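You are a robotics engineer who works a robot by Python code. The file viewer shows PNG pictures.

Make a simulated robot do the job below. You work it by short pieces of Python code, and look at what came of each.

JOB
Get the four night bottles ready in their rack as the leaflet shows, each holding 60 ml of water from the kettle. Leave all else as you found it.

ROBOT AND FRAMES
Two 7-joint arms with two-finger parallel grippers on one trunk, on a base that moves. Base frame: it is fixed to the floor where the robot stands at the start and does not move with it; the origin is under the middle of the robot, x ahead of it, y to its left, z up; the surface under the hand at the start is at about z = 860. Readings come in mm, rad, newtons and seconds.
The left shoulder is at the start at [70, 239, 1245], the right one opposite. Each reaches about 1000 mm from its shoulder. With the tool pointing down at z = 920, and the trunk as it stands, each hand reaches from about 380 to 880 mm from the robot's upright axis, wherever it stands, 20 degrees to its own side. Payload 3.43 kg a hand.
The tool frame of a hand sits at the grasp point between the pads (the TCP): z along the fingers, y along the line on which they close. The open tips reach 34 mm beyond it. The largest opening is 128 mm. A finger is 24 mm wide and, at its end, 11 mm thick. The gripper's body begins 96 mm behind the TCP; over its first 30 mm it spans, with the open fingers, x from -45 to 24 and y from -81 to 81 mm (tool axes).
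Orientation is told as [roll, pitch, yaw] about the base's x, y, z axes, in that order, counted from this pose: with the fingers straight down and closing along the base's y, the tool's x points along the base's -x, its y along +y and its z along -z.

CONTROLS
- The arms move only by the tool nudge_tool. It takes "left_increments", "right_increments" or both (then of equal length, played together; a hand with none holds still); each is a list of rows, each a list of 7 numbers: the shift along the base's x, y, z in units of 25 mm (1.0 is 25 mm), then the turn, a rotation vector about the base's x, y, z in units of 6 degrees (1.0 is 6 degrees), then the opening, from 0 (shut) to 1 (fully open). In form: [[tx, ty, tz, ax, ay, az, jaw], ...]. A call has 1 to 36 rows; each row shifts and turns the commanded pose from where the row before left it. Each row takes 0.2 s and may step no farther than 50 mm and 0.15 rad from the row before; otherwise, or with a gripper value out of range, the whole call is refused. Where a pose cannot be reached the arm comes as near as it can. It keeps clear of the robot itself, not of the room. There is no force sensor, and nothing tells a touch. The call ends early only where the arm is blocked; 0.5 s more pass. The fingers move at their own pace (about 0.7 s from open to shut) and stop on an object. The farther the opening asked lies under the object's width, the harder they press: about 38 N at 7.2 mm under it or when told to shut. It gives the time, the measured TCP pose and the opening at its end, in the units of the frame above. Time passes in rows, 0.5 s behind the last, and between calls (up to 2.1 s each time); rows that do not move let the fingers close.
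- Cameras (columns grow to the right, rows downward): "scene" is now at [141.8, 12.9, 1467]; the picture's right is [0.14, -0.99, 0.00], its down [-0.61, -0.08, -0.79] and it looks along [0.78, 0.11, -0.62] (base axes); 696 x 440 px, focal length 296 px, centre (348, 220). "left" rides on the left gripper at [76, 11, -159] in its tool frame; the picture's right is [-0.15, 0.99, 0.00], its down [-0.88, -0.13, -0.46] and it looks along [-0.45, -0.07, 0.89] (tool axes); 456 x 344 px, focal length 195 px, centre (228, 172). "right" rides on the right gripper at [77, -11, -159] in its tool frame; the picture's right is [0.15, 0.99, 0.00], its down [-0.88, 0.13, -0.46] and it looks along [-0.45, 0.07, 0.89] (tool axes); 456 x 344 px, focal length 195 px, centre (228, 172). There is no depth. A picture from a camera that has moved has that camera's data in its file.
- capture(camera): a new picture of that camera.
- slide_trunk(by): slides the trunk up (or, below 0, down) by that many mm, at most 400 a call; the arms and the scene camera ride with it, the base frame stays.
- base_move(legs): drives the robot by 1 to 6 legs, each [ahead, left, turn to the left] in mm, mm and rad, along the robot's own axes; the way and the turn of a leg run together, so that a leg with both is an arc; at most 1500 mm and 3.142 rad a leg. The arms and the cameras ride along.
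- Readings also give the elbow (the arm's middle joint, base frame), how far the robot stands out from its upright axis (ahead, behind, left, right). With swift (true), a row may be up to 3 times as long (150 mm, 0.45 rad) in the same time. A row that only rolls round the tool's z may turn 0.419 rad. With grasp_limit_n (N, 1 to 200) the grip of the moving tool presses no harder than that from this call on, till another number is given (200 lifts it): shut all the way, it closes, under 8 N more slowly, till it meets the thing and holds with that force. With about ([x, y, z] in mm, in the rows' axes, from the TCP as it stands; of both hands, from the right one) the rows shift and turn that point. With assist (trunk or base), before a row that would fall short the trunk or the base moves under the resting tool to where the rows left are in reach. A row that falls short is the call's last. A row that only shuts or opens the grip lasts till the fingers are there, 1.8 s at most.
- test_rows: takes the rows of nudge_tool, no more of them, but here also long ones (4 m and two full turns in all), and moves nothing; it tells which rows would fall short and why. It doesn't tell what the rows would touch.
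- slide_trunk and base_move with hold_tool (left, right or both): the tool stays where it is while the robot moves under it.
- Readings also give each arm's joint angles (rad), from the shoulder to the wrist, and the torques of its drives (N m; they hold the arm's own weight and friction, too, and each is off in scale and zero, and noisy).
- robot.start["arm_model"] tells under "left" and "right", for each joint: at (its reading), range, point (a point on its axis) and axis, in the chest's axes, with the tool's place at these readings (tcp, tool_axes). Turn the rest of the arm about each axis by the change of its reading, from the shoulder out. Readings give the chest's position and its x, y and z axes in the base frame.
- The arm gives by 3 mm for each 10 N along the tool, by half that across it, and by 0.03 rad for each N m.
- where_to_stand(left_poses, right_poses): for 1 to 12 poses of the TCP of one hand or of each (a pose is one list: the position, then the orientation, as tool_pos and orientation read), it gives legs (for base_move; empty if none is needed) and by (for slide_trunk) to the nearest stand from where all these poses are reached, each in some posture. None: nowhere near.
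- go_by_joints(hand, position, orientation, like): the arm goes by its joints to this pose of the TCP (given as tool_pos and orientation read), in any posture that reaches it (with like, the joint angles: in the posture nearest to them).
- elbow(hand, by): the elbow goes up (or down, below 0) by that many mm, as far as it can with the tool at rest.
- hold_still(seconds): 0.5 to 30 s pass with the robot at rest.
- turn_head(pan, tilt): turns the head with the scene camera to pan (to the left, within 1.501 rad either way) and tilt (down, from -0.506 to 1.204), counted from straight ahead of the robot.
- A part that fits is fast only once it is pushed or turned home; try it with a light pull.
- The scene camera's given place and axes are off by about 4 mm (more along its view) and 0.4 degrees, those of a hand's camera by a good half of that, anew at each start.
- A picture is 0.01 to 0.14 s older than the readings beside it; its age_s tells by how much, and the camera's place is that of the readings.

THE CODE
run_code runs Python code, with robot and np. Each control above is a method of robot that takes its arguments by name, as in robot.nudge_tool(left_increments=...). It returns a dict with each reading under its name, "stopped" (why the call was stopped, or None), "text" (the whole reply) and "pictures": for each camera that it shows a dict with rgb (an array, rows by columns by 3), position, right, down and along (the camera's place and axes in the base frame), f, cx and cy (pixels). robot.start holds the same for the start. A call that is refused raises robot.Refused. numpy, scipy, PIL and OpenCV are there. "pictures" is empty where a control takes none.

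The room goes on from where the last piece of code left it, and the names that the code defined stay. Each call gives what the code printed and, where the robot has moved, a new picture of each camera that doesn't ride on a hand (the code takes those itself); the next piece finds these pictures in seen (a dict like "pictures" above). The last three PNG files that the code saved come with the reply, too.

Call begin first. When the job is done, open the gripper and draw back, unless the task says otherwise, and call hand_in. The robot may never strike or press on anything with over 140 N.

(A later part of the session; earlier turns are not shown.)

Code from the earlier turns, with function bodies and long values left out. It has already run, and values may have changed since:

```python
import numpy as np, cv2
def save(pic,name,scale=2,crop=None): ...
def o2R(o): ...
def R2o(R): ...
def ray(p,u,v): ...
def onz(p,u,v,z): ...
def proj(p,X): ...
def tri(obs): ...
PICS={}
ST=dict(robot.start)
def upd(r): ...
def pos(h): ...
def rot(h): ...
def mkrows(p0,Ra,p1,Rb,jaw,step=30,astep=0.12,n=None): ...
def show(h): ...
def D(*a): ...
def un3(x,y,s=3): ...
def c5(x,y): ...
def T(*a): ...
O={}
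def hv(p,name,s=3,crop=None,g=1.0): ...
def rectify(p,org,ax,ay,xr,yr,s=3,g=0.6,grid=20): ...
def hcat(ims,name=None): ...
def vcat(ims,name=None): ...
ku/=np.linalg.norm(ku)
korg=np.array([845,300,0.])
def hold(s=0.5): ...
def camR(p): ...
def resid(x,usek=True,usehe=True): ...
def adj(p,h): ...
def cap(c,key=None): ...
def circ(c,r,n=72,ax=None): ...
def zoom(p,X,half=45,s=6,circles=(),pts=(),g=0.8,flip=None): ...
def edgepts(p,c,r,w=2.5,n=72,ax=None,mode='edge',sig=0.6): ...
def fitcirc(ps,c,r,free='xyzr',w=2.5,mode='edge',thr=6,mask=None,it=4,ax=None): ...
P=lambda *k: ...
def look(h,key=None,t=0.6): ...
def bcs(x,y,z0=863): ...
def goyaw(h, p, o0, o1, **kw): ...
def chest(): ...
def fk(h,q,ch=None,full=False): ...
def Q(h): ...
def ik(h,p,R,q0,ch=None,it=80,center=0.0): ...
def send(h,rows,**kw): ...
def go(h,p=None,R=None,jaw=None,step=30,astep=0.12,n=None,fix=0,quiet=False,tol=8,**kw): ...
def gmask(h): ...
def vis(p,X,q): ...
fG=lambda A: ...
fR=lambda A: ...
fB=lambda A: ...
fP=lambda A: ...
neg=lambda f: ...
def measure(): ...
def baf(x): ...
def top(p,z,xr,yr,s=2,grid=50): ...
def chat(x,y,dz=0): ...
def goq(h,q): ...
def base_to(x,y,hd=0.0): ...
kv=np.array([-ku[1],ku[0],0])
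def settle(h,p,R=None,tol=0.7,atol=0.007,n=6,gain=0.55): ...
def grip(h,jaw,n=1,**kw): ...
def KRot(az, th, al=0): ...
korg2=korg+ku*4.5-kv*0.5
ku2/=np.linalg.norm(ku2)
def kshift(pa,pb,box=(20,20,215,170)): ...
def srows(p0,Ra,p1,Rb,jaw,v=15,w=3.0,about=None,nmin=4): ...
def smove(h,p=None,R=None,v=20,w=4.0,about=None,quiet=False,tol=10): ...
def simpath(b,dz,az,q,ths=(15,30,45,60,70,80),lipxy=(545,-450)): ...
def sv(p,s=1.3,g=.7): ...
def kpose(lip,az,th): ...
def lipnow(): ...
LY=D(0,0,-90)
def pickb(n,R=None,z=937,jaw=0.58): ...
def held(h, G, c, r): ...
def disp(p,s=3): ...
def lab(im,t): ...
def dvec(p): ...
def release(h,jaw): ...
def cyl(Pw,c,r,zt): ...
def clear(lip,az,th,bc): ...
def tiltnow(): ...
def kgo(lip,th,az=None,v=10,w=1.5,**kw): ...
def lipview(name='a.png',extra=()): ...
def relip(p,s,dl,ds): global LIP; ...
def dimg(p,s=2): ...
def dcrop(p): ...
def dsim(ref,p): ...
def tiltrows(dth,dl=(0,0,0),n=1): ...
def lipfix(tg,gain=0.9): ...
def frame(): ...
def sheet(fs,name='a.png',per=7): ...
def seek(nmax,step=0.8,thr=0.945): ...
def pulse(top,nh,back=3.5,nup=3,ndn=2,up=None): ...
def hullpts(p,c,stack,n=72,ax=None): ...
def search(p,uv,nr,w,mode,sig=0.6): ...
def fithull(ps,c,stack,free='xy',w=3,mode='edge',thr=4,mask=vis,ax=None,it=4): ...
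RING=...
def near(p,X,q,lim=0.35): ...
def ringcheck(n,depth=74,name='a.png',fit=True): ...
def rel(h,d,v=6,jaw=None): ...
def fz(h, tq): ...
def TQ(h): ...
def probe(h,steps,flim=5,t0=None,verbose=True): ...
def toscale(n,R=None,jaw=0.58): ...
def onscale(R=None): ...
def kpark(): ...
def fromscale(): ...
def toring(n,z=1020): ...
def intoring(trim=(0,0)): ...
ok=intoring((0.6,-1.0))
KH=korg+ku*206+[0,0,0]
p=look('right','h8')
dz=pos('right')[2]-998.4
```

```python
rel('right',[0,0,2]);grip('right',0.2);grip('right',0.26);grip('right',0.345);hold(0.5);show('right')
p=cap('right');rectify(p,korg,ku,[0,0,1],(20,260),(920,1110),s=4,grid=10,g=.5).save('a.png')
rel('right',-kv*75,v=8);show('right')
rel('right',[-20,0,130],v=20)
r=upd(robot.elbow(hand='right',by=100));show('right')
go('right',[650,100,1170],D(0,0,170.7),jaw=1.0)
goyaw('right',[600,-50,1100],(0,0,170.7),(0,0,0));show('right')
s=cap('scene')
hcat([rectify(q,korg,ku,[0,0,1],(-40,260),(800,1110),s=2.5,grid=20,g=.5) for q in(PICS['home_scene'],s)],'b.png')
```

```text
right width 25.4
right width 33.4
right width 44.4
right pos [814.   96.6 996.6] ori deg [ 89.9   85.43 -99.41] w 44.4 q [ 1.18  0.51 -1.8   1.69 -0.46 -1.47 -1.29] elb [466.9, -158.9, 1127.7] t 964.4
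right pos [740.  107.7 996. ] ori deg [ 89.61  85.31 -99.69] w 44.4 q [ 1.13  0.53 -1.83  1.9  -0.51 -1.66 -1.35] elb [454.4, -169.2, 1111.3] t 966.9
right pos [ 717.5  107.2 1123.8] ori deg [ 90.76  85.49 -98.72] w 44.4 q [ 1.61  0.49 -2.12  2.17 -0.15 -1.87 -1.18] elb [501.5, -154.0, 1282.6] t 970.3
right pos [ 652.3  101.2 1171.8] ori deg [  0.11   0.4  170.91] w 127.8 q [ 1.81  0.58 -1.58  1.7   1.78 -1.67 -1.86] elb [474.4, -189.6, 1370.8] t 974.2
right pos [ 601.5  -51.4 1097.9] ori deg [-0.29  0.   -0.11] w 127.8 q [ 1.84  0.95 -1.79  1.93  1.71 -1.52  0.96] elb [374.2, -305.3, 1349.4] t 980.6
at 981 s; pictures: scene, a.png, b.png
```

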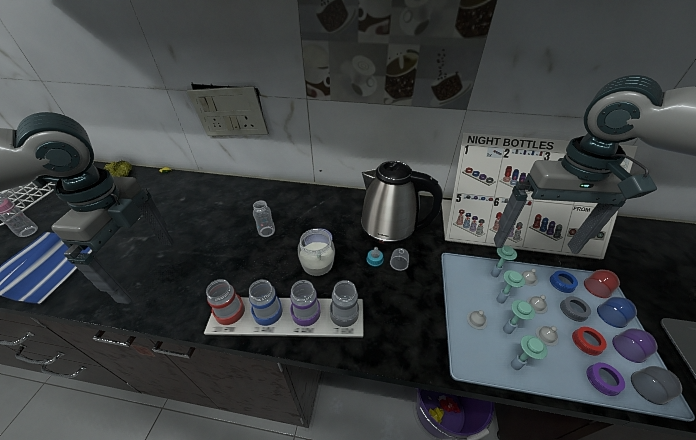

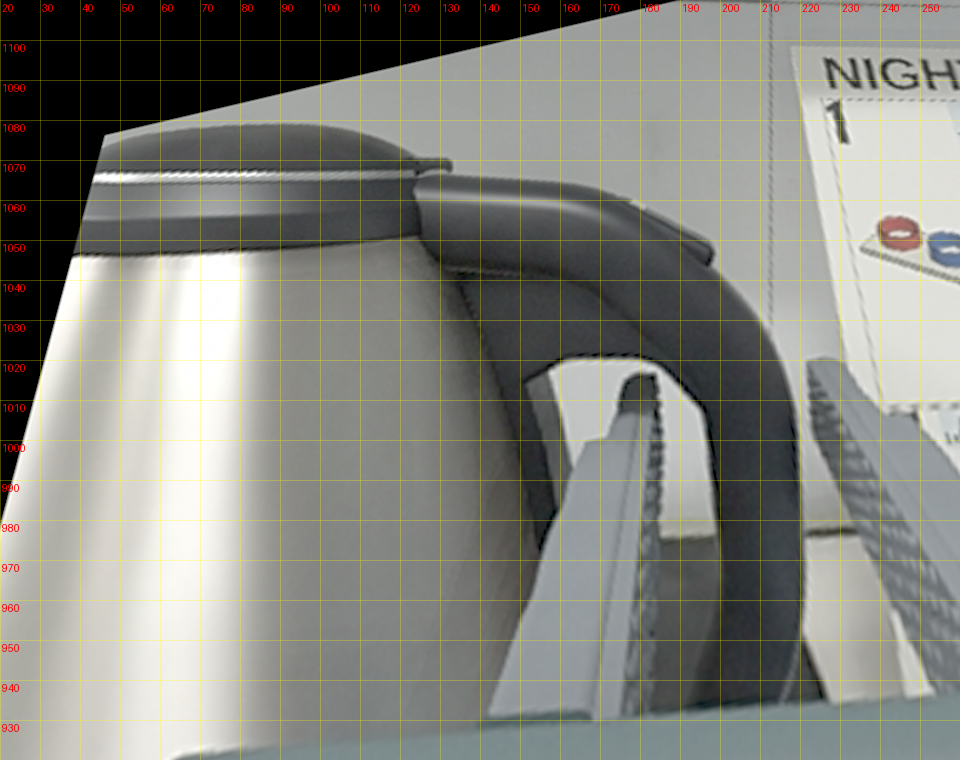

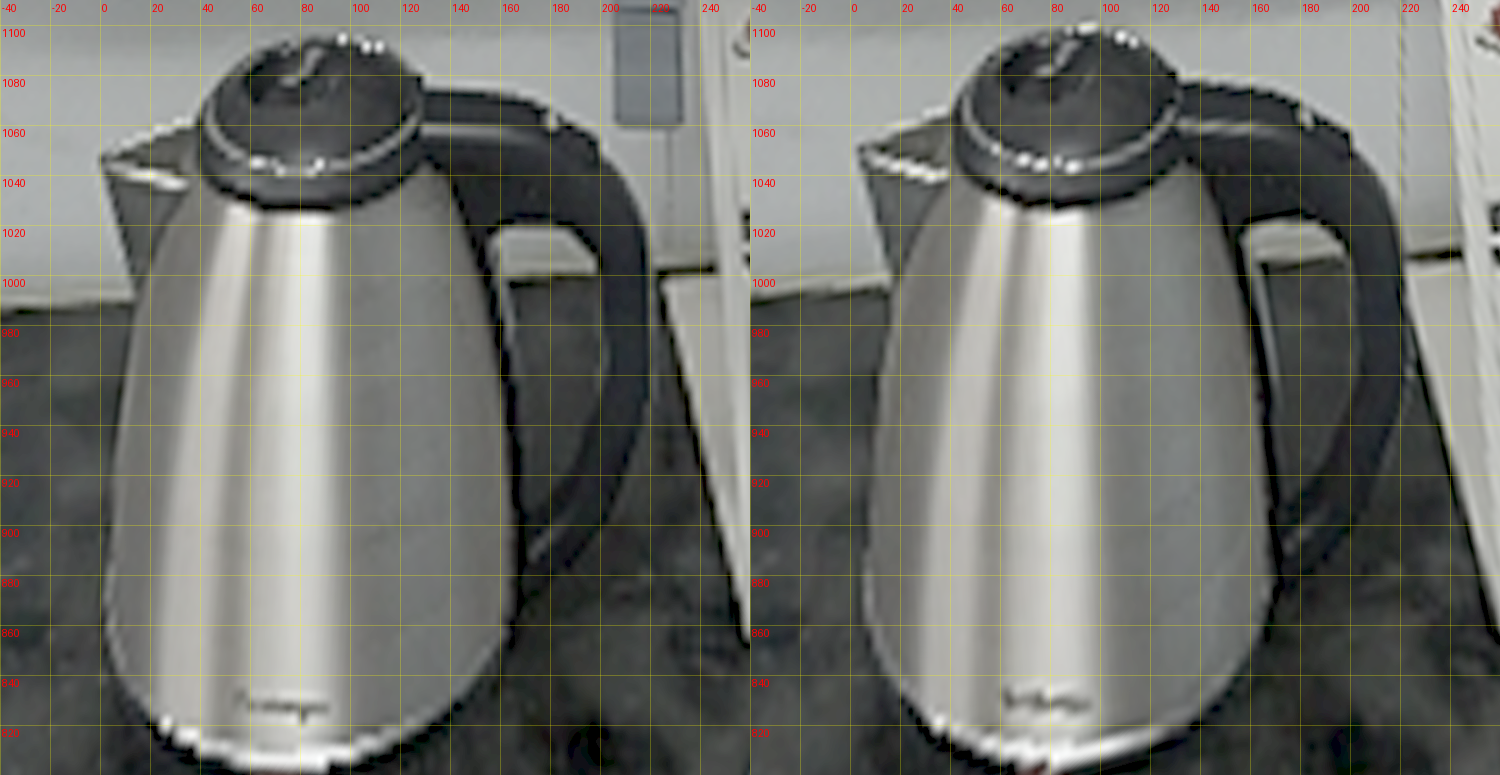

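```python
go('left',[450,760,1150],LY,quiet=True)
base_to(40,370)
upd(robot.turn_head(pan=0.0,tilt=0.8))
goyaw('right',[560,60,1080],(0,0,0),(0,0,-90))
go('right',[540,45,985],D(0,-55,-90),step=15)
look('right','p1');hv(PICS['p1'],'a.png',4,crop=(60,150,400,344),g=.8)
go('right',[540,45,1080],D(0,-20,-90),quiet=True)
go('right',[520,-190,1060],D(0,0,-60),quiet=True)
go('right',[470,-230,960],D(0,-30,0),step=15)
look('right','p2');hv(PICS['p2'],'b.png',4,crop=(60,130,400,344),g=.8)
go('right',[520,-190,1060],D(0,0,0),quiet=True)
```

```text
base [37.5, 372.2, 0.005] None 
STOPPED None clock: 990.2
left_tool_pos: [450.5, 870.1, 1151.2]
left_orientation: [-0.002, 0.0, -1.566]
left_grip_width: 127.9
left_joint angles: [2.014, 1.508, -1.716, 2.119, 1.751, -1.81, -0.939]
left_joint torques: [10.37, -9.92, 7.2, -0.87, 0.15, 0.31, 0.03]
left_elbow: [163.8, 1033.6, 1302.1]
right_tool_pos
right pos [ 546.2   49.3 1001.8] ori deg [ -0.23 -44.92 -89.61] w 127.8 q [ 1.62  0.63 -1.96  2.07  1.33 -2.01  3.02] elb [473.1, -96.7, 1289.1] t 990.2
clock: 990.2
left_tool_pos: [450.5, 870.1, 1151.2]
left_orientation: [-0.002, 0.0, -1.566]
left_grip_width: 127.9
left_joint angles: [2.014, 1.508, -1.716, 2.119, 1.751, -1.81, -0.939]
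left_joint torques: [10.37, -9.92, 7.2, -0.87, 0.15, 0.31, 0.03]
left_elbow: [163.8, 1033.6, 1302.1]
right_tool_pos: [546.2, 49.3, 1001.8]
right_orientation: [-0.004, -0.784, -1.564]
right_grip_width: 127.8
right_jo
Traceback (most recent call last):
  File "code101", line 6, in <module>
    go('right',[540,45,985],D(0,-55,-90),step=15)
    ~~^^^^^^^^^^^^^^^^^^^^^^^^^^^^^^^^^^^^^^^^^^^
  File "code22", line 17, in go
    show(h); print(r['text'][:400]); raise RuntimeError('did not arrive %s'%p)
                                     ^^^^^^^^^^^^^^^^^^^^^^^^^^^^^^^^^^^^^^^^^
RuntimeError: did not arrive [540.  45. 985.]
at 990 s; pictures: scene
```

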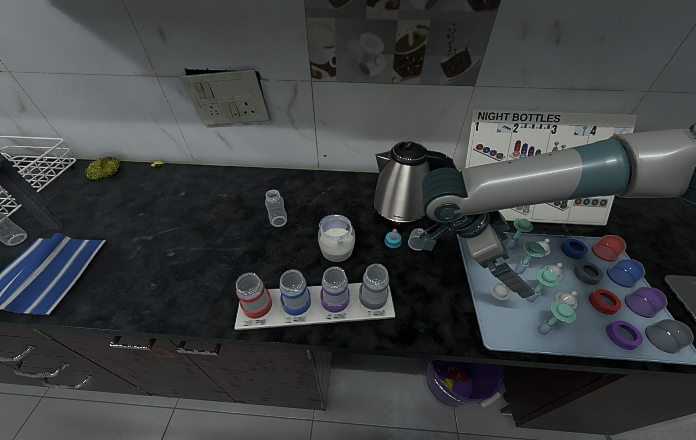

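```python
look('right','p1');hv(PICS['p1'],'a.png',5,crop=(70,170,380,344),g=.8)
go('right',[540,45,1080],D(0,-10,-80),quiet=True)
go('right',[520,-200,1060],D(0,0,0),quiet=True)
go('right',[480,-245,965],D(0,-28,0),step=15)
look('right','p2');hv(PICS['p2'],'b.png',5,crop=(70,140,380,344),g=.8)
go('right',[520,-190,1060],D(0,0,0),quiet=True)
p=PICS['p1']
hcat([rectify(p,[546.5,10,0],[-1,0,0],[0,0,1],(-30,30),(845,915),s=8,grid=5,g=.8),rectify(p,[529.5,-52,0],[-1,0,0],[0,0,1],(-35,35),(850,985),s=6,grid=10,g=.8)],'c.png')
```

```text
right pos [ 477.3 -242.5  963.6] ori deg [ -0.29 -27.79   0.29] w 127.8 q [ 1.83  1.82 -2.09  2.03  1.24 -0.9   0.31] elb [38.2, -290.1, 1252.5] t 998.3
at 1001 s; pictures: scene, a.png, b.png, c.png
```

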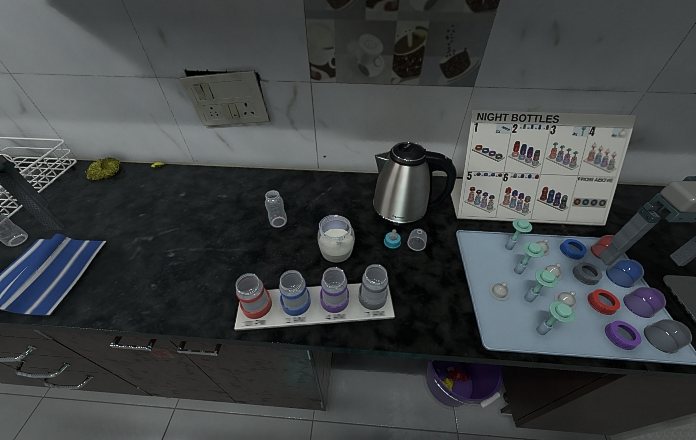

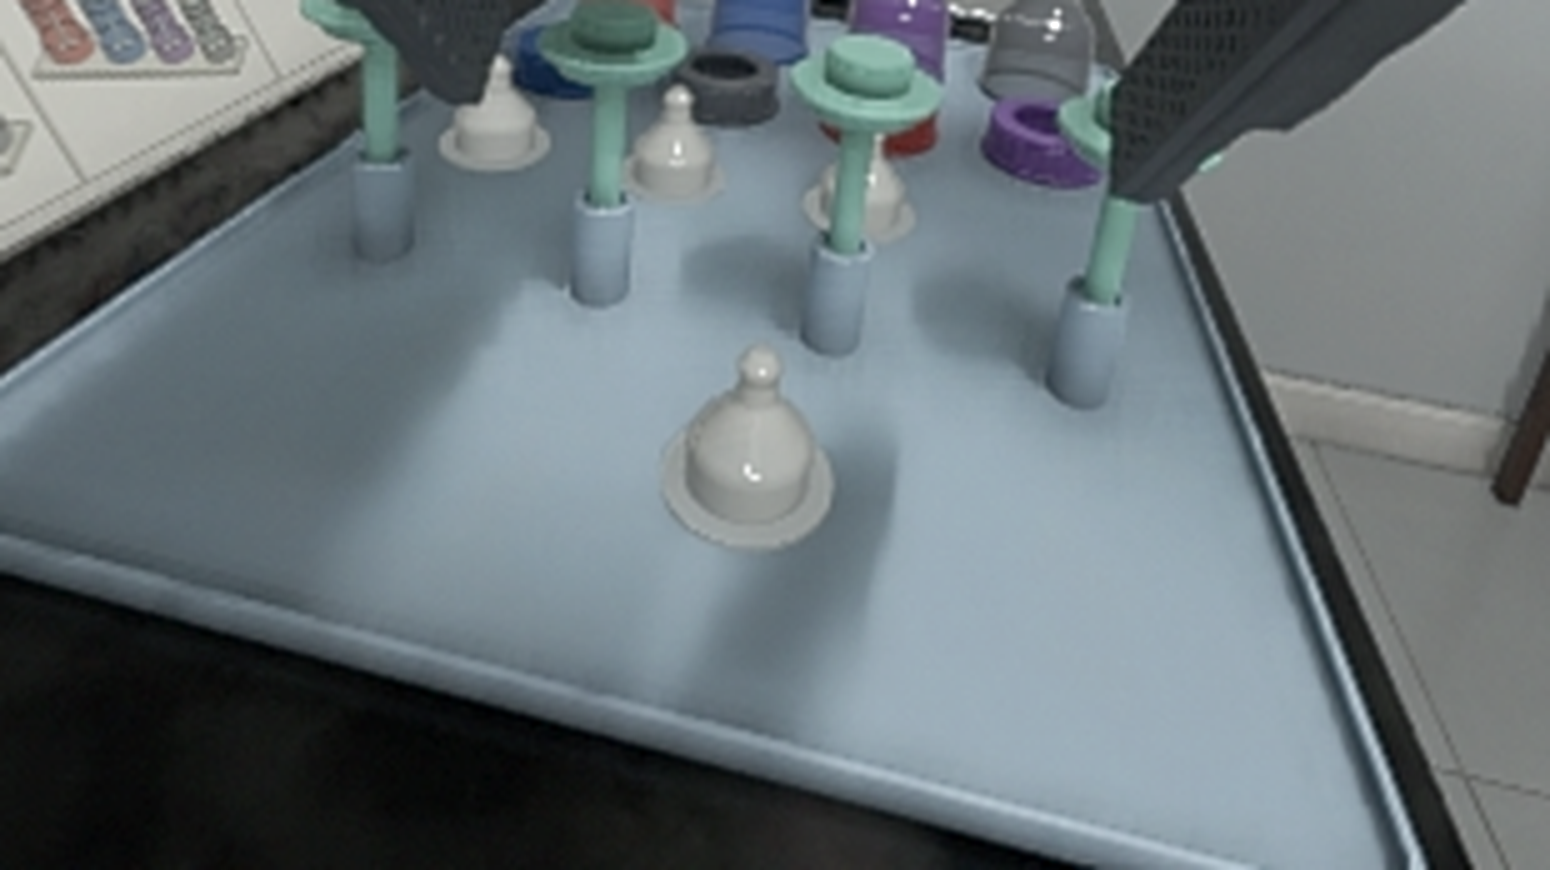

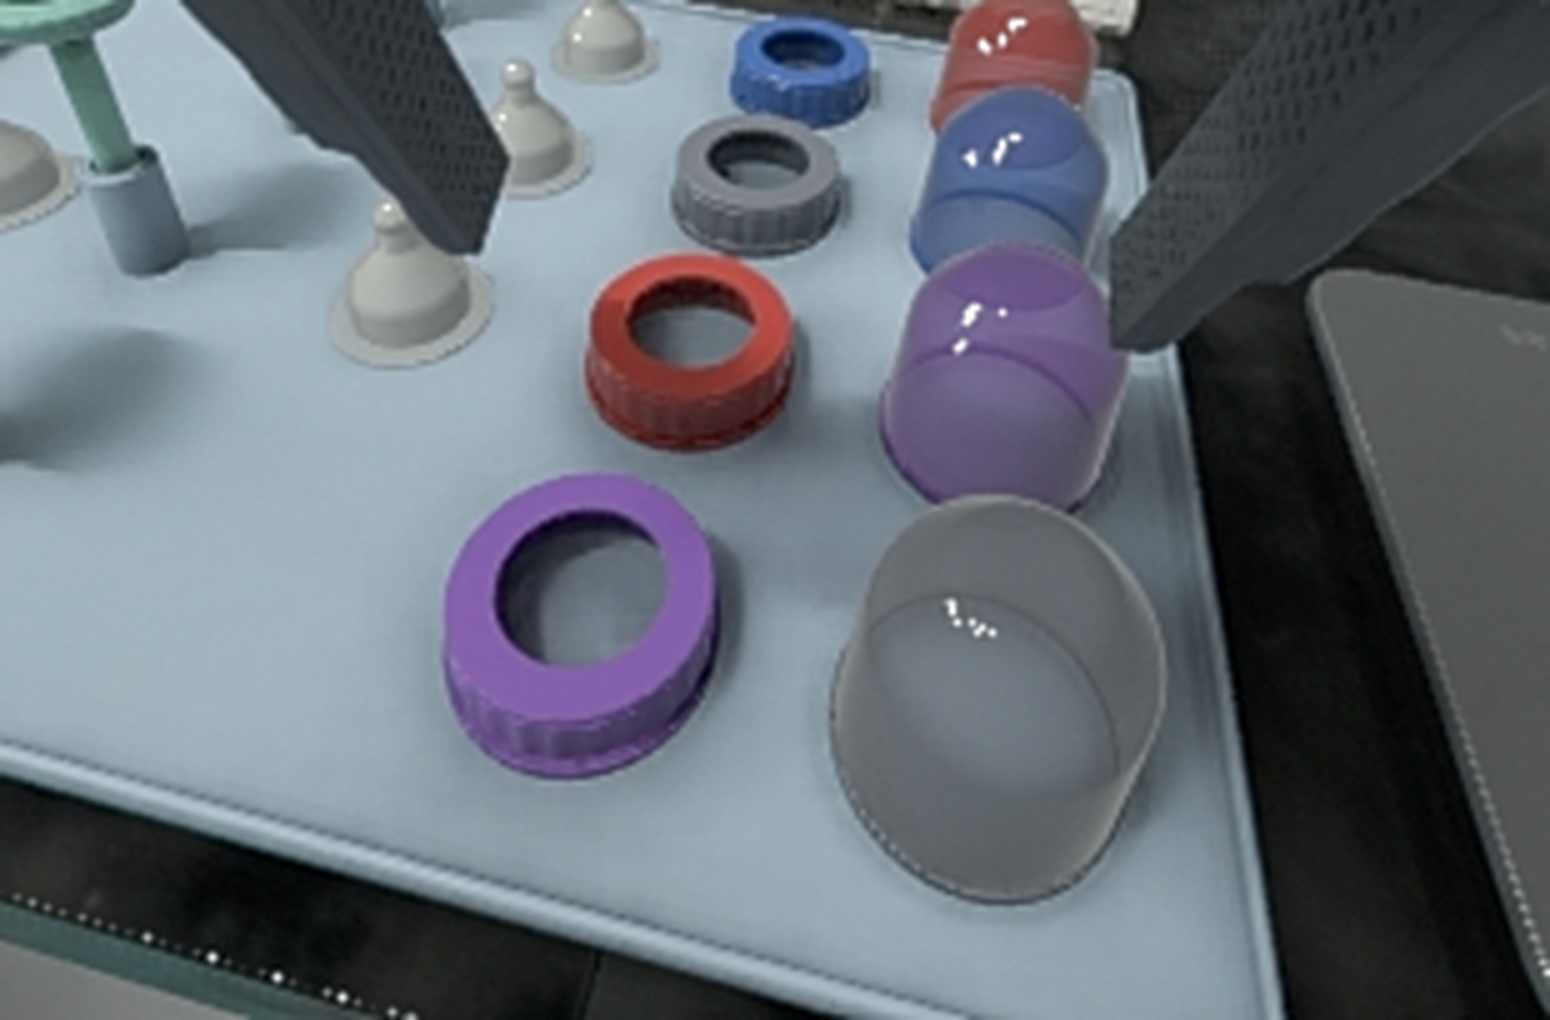

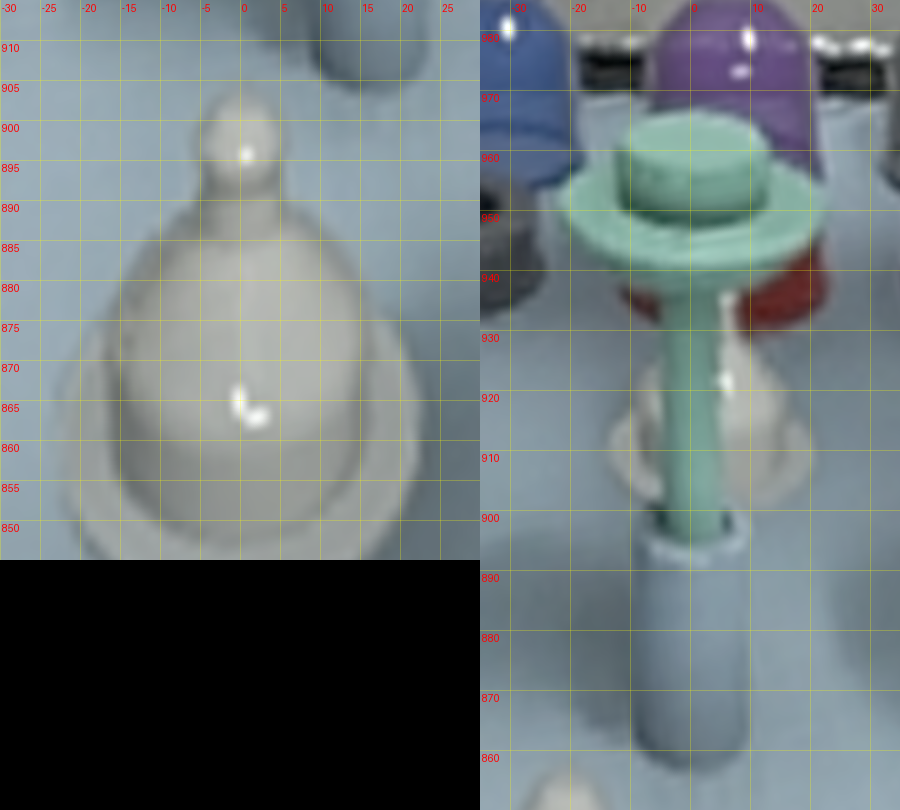

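```python
RY=D(0,0,0)
ks=[k for k,p_ in PICS.items() if p_.get('adj')=='right' and 'tp' in p_]
CT={'right':np.mean([PICS[k]['tR'].T@(PICS[k]['raw']['position']-PICS[k]['tp']) for k in ks],0)};print(CT,len(ks))
go('right',[600,200,1070],RY,quiet=True)
for i,(x,y) in enumerate([(600,340),(585,470),(575,560),(515,540),(520,400),(525,300)]):
    go('right',[x,y,1030],RY,quiet=True);look('right','m%d'%i)
show('right')
MO={}
for n in RING:
    ks=[k for k in('m0','m1','m2','m3','m4','m5') if abs(PICS[k]['position'][1]-RING[n][1])<110]
    x,e,m=fitcirc(P(*ks),[*RING[n],965.5],22.3,'xyzr',mode='bright',thr=8,mask=vis);MO[n]=x;print(n,ks,x,e,m)
vcat([hcat([zoom(PICS[k],[*RING[n],945],40,6,circles=[(MO[n][:3],MO[n][3]),([*MO[n][:2],934.5],28)]) for n,k in prs]) for prs in((('grey','m0'),('purple','m0'),('blue','m1'),('red','m2')),(('grey','m5'),('purple','m4'),('blue','m3'),('red','m3')))],'a.png')
```

```text
{'right': array([  76.43,  -11.6 , -158.78])} 34
right pos [ 522.2  300.8 1027.9] ori deg [ 0.   -0.17  0.  ] w 127.8 q [ 1.76  0.45 -1.85  2.11  1.61 -1.32  1.62] elb [502.8, -29.3, 1346.0] t 1017.9
grey ['m0', 'm4', 'm5'] [528.19 312.18 964.96  22.45] 0.25690954859866744 182
purple ['m0', 'm1', 'm4'] [520.13 400.66 965.11  22.56] 0.3512737265451462 184
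blue ['m1', 'm2', 'm3', 'm4'] [512.83 488.56 964.54  22.41] 0.4143877474394517 223
red ['m2', 'm3'] [505.24 577.66 960.87  22.8 ] 0.253515477274877 137
at 1018 s; pictures: scene, a.png
```

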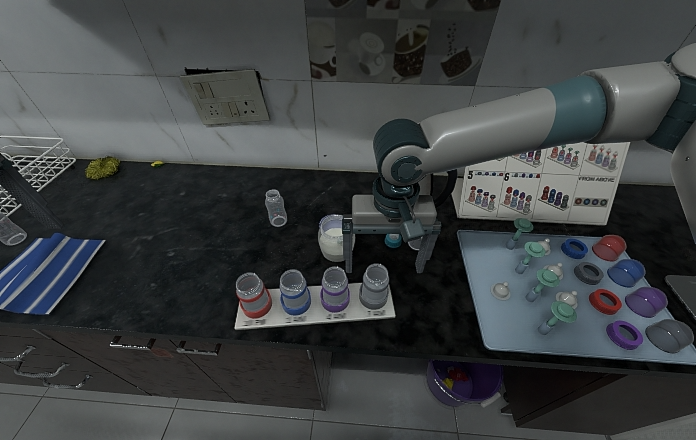

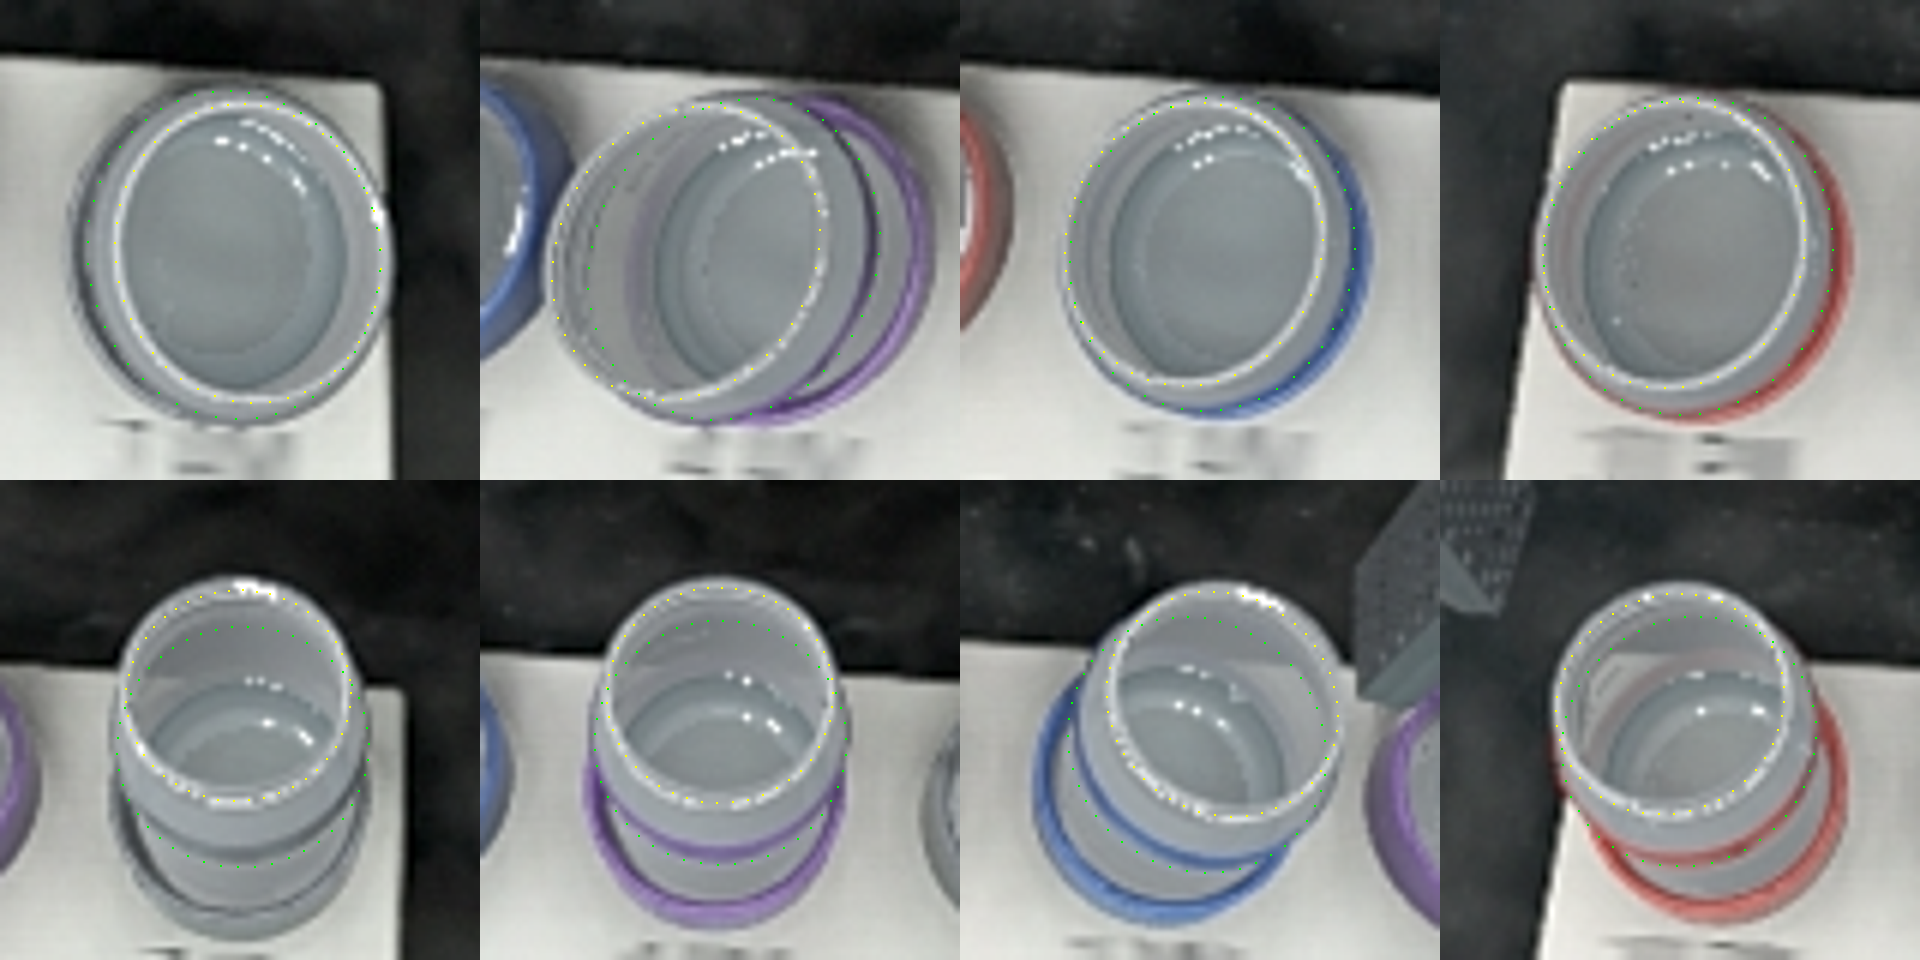

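```python
MO={'grey':np.array([528.2,312.2]),'purple':np.array([520.2,400.7]),'blue':np.array([512.8,488.8]),'red':np.array([505.0,577.3])}
def tcp(p): return p['raw']['position']-p['tR']@CT['right']
def fmask(p,X,q,margin=2.0):
    # drop points hidden by the right hand's fingers or body
    Rt=p['tR'];t0=tcp(p);c=Rt.T@(p['position']-t0);Xt=(X-t0)@Rt;w=p['w']/2;ok=np.ones(len(X),bool)
    for s_ in np.linspace(0.3,1,50):
        Y=c+(Xt-c)*s_;th=np.where(Y[:,2]>8,12,20)
        ok&=~((np.abs(Y[:,0])<12+margin)&(np.abs(Y[:,1])>w-margin)&(np.abs(Y[:,1])<w+th+margin)&(Y[:,2]<34+margin))
    return ok&(q[:,1]<205+(q[:,0]-124)*0.09)
def rlook(key=None,t=0.6):
    p=look('right',key,t);p['w']=ST['right_grip_width'];return p
def align(fit,z,tol=0.7,n=3,R=RY):
    for i in range(n):
        p=rlook();x=fit(p);e=x[:2]-tcp(p)[:2];print('   target',x[:3].round(1),'off',e.round(1),'z',round(tcp(p)[2],1))
        if np.linalg.norm(e)<tol or i==n-1: break
        assert np.linalg.norm(e)<12
        rel('right',[e[0]*0.9,e[1]*0.9,0])
    return p,x
def fitvent(c):
    def f(p):
        x,e,m=fitcirc([p],c,22.4,'xy',w=4,mode=fG,thr=5,mask=fmask);assert m>20;return x
    return f
def pickvent(k):
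    c=np.r_[O[k][:2],950.5]
    go('right',[c[0],c[1],1080],RY,jaw=0.42,quiet=True);go('right',[c[0],c[1],1012],RY,step=12,quiet=True)
    p,x=align(fitvent(c),1012);ims=[zoom(p,x[:3],45,6,circles=[(x[:3],22.4),([x[0],x[1],960],12.3)])]
    rel('right',[0,0,987.3-(pos('right')[2]+tcp(p)[2])/2],v=5)
    p,x=align(fitvent(x[:3]),987,tol=1.0,n=2);ims.append(zoom(p,x[:3],45,6,circles=[(x[:3],22.4),([x[0],x[1],960],12.3)]))
    show('right');t0=TQ('right')
    grip('right',0.25);grip('right',0.0,1,grasp_limit_n=18);hold(0.5);print('F',fz('right',TQ('right')-t0))
    p=rlook();ims.append(zoom(p,x[:3],45,6));hcat(ims,'a.png');return p
pv=pickvent('v4')
```

```text
target [453.2 -46.3 950.5] off [ 5.  -3.3] z 1013.8
   target [452.5 -46.9 950.5] off [ 0.7 -1.8] z 1013.8
   target [453.8 -46.9 950.5] off [-0.7  0.1] z 1013.5
   target [453.6 -46.4 950.5] off [-0.5  0.6] z 987.4
right pos [454.4 -48.8 988. ] ori deg [ 0.11  0.29 -0.17] w 53.6 q [ 1.84  1.38 -2.06  2.27  1.48 -1.37  0.9 ] elb [220.3, -283.8, 1294.5] t 1028.4
right width 31.6
right width 24.7
F [ 0.16  0.3  -0.46]
at 1031 s; pictures: scene, a.png
```

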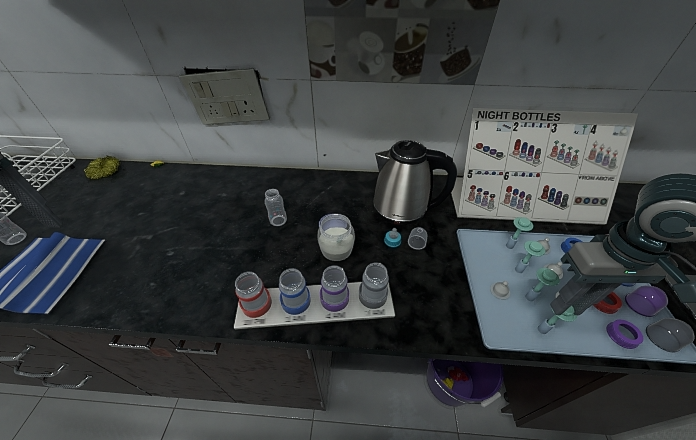

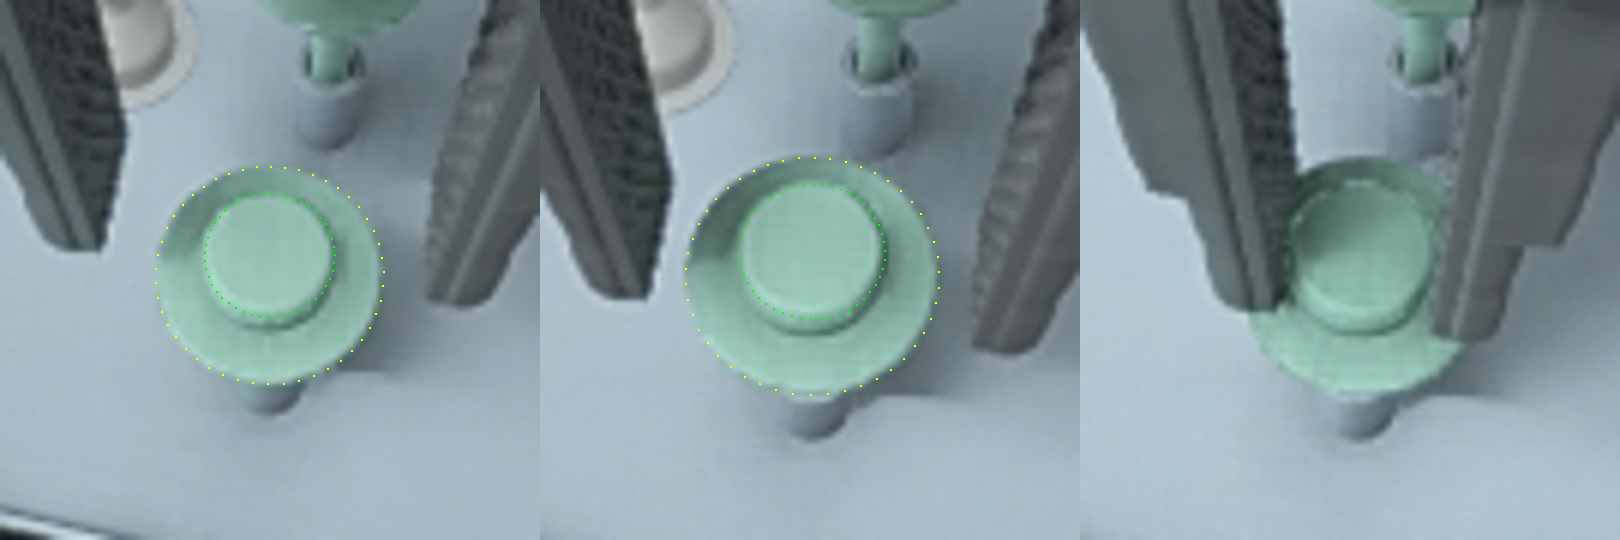

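```python
def inhand(p,depth,r,mode,w=3,thr=4):
    Rt=p['tR'];c=tcp(p)+Rt[:,2]*depth
    x,e,m=fitcirc([p],c,r,'xy',w=w,mode=mode,thr=thr,mask=fmask,ax=-Rt[:,2]);return Rt.T@(x[:3]-tcp(p)),e,m
print('in hand',inhand(pv,37,22.4,fG))
t0=TQ('right');rel('right',[0,0,15],v=3);hold(.5);print(fz('right',TQ('right')-t0))
rel('right',[0,0,35],v=5);smove('right',pos('right')+[0,0,75],RY,v=15,quiet=True)
def carry(n,z):
    smove('right',[*(pos('right')[:2]+MO[n])/2,pos('right')[2]],RY,v=30,quiet=True)
    smove('right',[*MO[n],pos('right')[2]],RY,v=30,quiet=True);smove('right',[*MO[n],z],RY,v=12)
carry('red',1105)
p=rlook();print('in hand',inhand(p,37,22.4,fG))
LV=([415,690,1010],D(0,-50,-48))
t=robot.test_rows(left_increments=mkrows(pos('left'),rot('left'),*LV,1.0));print(t['text'])
zoom(p,[*MO['red'],1000],60,6,circles=[([*MO['red'],965],22.4)],pts=[tcp(p)+p['tR'][:,2]*122]).save('a.png')
```

```text
in hand (array([ 0.05, -0.88, 37.  ]), 0.12354263570262966, 32)
[-0.27  0.38  0.3 ]
right pos [ 505.4  577.2 1104.3] ori deg [0.29 0.   0.23] w 24.7 q [ 1.88 -0.18 -1.73  1.55  1.88 -1.36  1.68] elb [507.8, 241.0, 1402.6] t 1045.5
in hand (array([-0.32, -0.42, 37.  ]), 0.3614972826970486, 27)
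left hand would fall short: row 10 (row 10: joint 4 at its end (1 is at the shoulder); short by 12.0 mm and 0.052 rad; the last pose is in reach with the trunk moved by 50.0 mm; with assist the robot looks for a place from which the rows are in reach)
at 1046 s; pictures: scene, a.png
```

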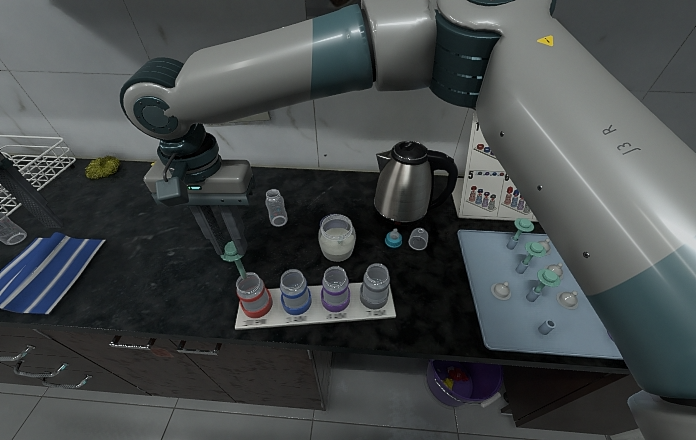

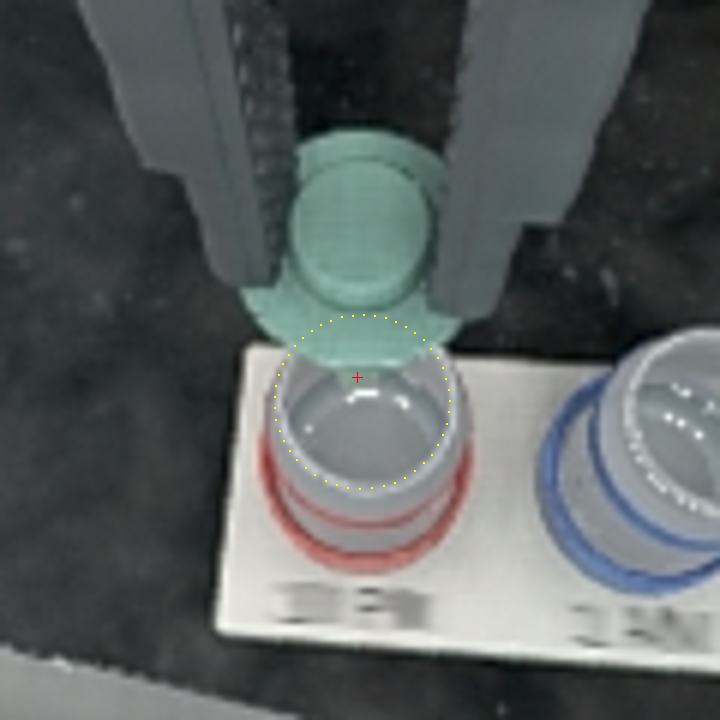

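```python
def nearr(lim):
    def f(p,X,q):
        c=X.mean(0);d=(X-c)[:,:2];d=d/np.linalg.norm(d,axis=1)[:,None];return (d@p['tR'][:2,0]>lim)&fmask(p,X,q)
    return f
def notbehind(c,r,margin=1.5):
    def f(p,X,q):
        o=p['position'];Y=o+(X-o)*((c[2]-o[2])/(X[:,2]-o[2]))[:,None];return (np.linalg.norm(Y[:,:2]-c[:2],axis=1)>r+margin)&fmask(p,X,q)
    return f
def servo(n,hand,rheld,fit,tol=0.6,nmax=4,name='a.png'):
    # hand: held part's centre in tool axes; fit(p,mask) -> target circle
    ims=[]
    for i in range(nmax):
        p=rlook();c=tcp(p)+p['tR']@hand;x,e,m=fit(p,notbehind(c,rheld))
        d=x[:2]-c[:2];print('   target',x.round(1),e,m,'held',c.round(1),'off',d.round(1))
        ims.append(zoom(p,x[:3],40,6,circles=[(x[:3],x[3]),(c,rheld)]))
        if np.linalg.norm(d)<tol or i==nmax-1: break
        assert np.linalg.norm(d)<7 and m>10
        rel('right',[d[0]*0.9,d[1]*0.9,0])
    hcat(ims,name);return d,p
def fitmouth(n): return lambda p,mask:fitcirc([p],[*MO[n],965],22.45,'xy',w=3,mode='bright',thr=8,mask=lambda p,X,q:mask(p,X,q)&nearr(-0.2)(p,X,q))
HV=np.array([0,-0.7,37.])
smove('right',[*MO['red'],1035],RY,v=10)
d,p=servo('red',HV,22.4,fitmouth('red'))
```

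```text
right pos [ 505.5  578.7 1033.9] ori deg [-0.29  0.11 -0.23] w 24.7 q [ 1.79 -0.21 -1.82  1.56  1.8  -1.28  1.71] elb [513.8, 249.1, 1363.0] t 1048.8
   target [504.6 574.9 965.   22.4] 0.19096030055609556 30 held [504.5 576.6 998.6] off [ 0.1 -1.7]
   target [504.6 576.2 965.   22.4] 0.1464583795095878 31 held [504.2 574.5 998. ] off [0.4 1.7]
   target [505.7 576.1 965.   22.4] 0.2686143303988501 31 held [505.5 576.5 998.8] off [ 0.3 -0.4]
at 1053 s; pictures: scene, a.png
```

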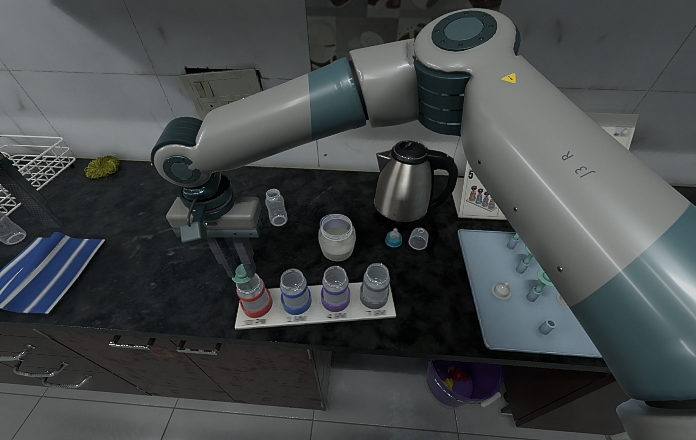

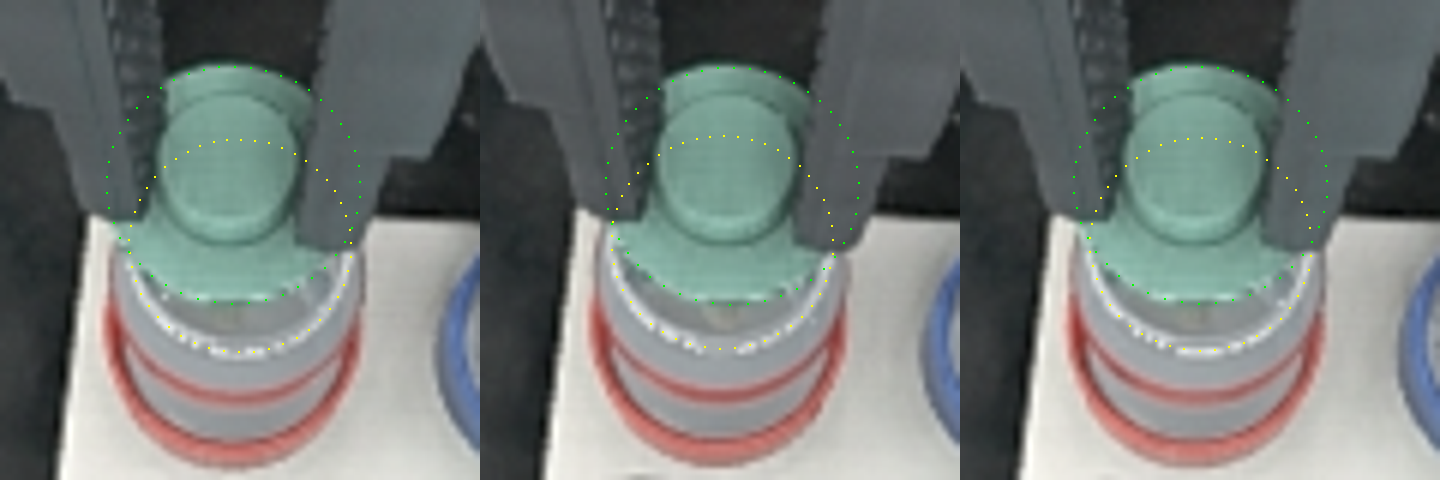

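```python
rel('right',[0,0,-14],v=5);hold(.5);T0=TQ('right')
probe('right',[4,3,3,2,2,2,1.5,1.5,1.5,1.5],flim=5,t0=T0)
p=rlook();zoom(p,[*MO['red'],965],40,8,circles=[([*MO['red'],967],22.4)]).save('a.png');print(inhand(p,37,22.4,fG),tcp(p))
```

```text
cmd 1016.8 [ 506.4  578.2 1018.5] F [-0.1 -1.1  0.8] w 24.7
cmd 1013.8 [ 505.7  577.3 1014.5] F [ 0.2 -0.6 -0.8] w 24.7
cmd 1010.8 [ 506.2  576.1 1013.2] F [-0.  -0.6 -1.1] w 24.7
cmd 1008.8 [ 507.   577.1 1010.1] F [ 0.1 -0.5 -0.9] w 24.7
cmd 1006.8 [ 506.4  578.  1006.7] F [ 0.4 -0.5  0.3] w 24.7
cmd 1004.8 [ 506.5  578.1 1006.6] F [-0.9 -1.2  6. ] w 24.7
(array([-0.49, -0.01, 37.  ]), 0.3179499498893146, 33) [ 504.44  577.17 1007.34]
at 1062 s; pictures: scene, a.png
```

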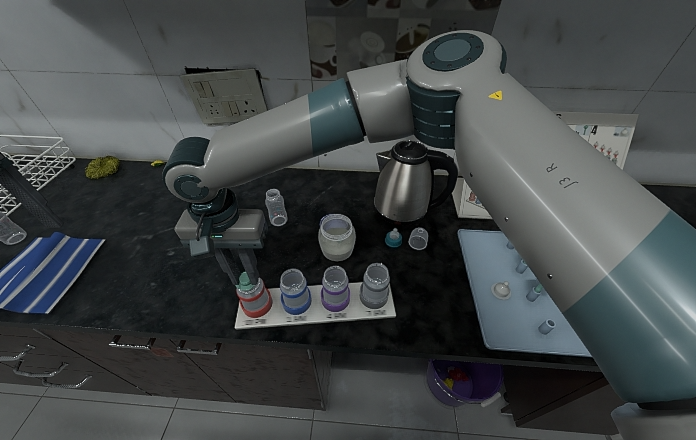

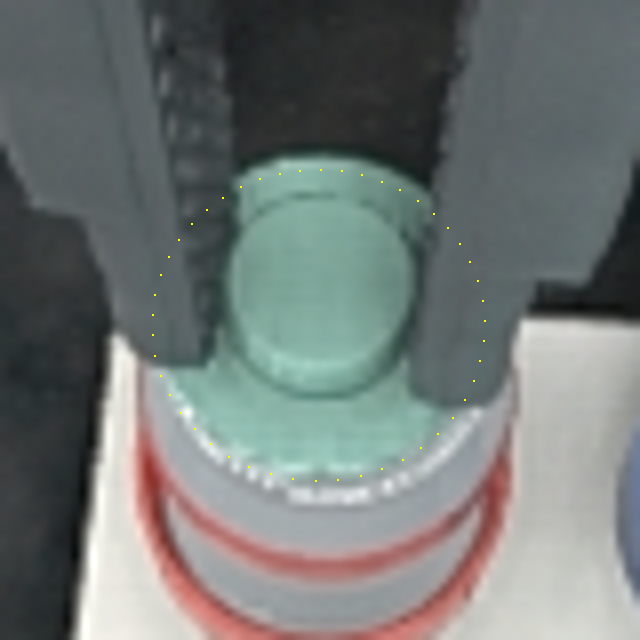

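```python
probe('right',[1.5,1.5,1.5],flim=15,t0=T0)
pa=rlook();print(inhand(pa,37,22.4,fG),tcp(pa))
rel('right',[0,0,6],v=2);hold(.5);print(pos('right'),fz('right',TQ('right')-T0))
rel('right',[0,0,6],v=2);pb=rlook();print(pos('right'),fz('right',TQ('right')-T0),inhand(pb,37,22.4,fG))
s=cap('scene')
hcat([zoom(q,[228,135],45,6) for q in(pa,pb)]+[zoom(s,[*MO['red'],950],30,9,g=.6)],'a.png')
```

```text
cmd 1005.1 [ 506.2  578.2 1006.6] F [ 1.4 -1.1  8. ] w 24.7
cmd 1003.6 [ 506.1  578.2 1006.6] F [ 1.7 -1.4  8.6] w 24.7
cmd 1002.1 [ 506.   578.4 1006.6] F [ 1.3 -2.2 14.1] w 24.7
(array([-0.7 , -0.33, 37.  ]), 0.2453397828114417, 33) [ 503.65  577.31 1007.18]
[ 505.9  580.1 1007.6] [ 0.55 -0.4   0.11]
[ 505.1  577.3 1011.4] [ 0.01 -0.45 -0.06] (array([ 0.03,  0.29, 37.  ]), 0.25374645844057625, 32)
at 1068 s; pictures: scene, a.png
```

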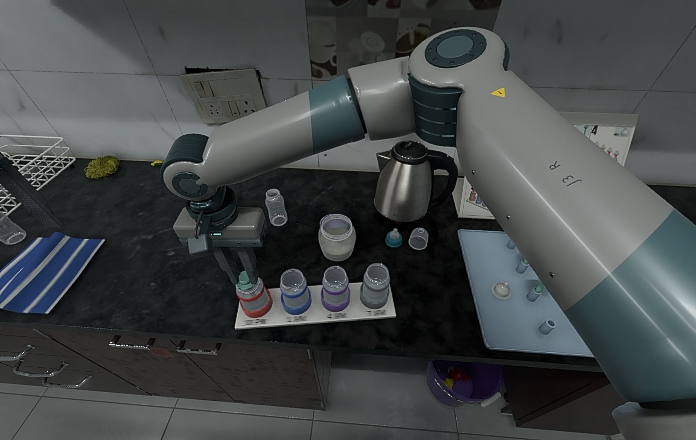

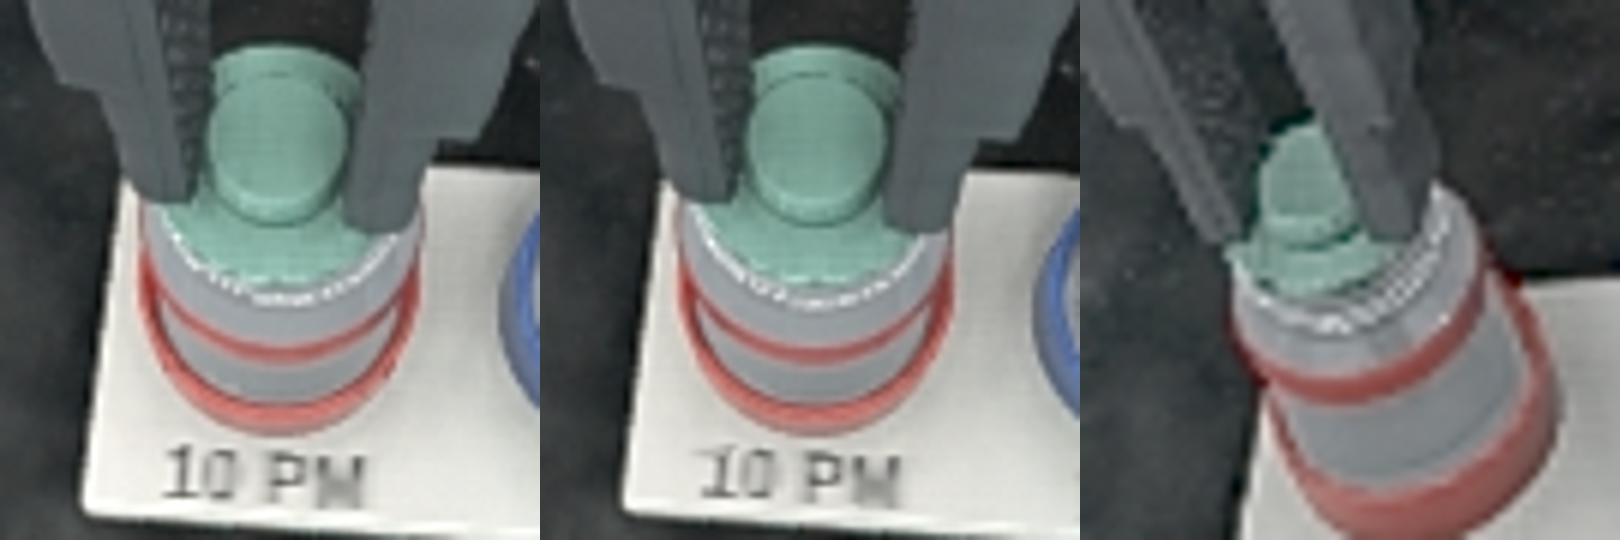

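```python
rel('right',[0,0,8],v=2);pc=rlook();print(pos('right'),fz('right',TQ('right')-T0))
s2=cap('scene')
hcat([zoom(q,[228,135],40,6) for q in(pa,pc)]+[zoom(q,[*MO['red'],950],27,9,g=.6) for q in(s,s2)],'a.png')
```

```text
[ 505.3  576.8 1020.9] [ 0.38 -0.39 -0.36]
at 1069 s; pictures: scene, a.png
```

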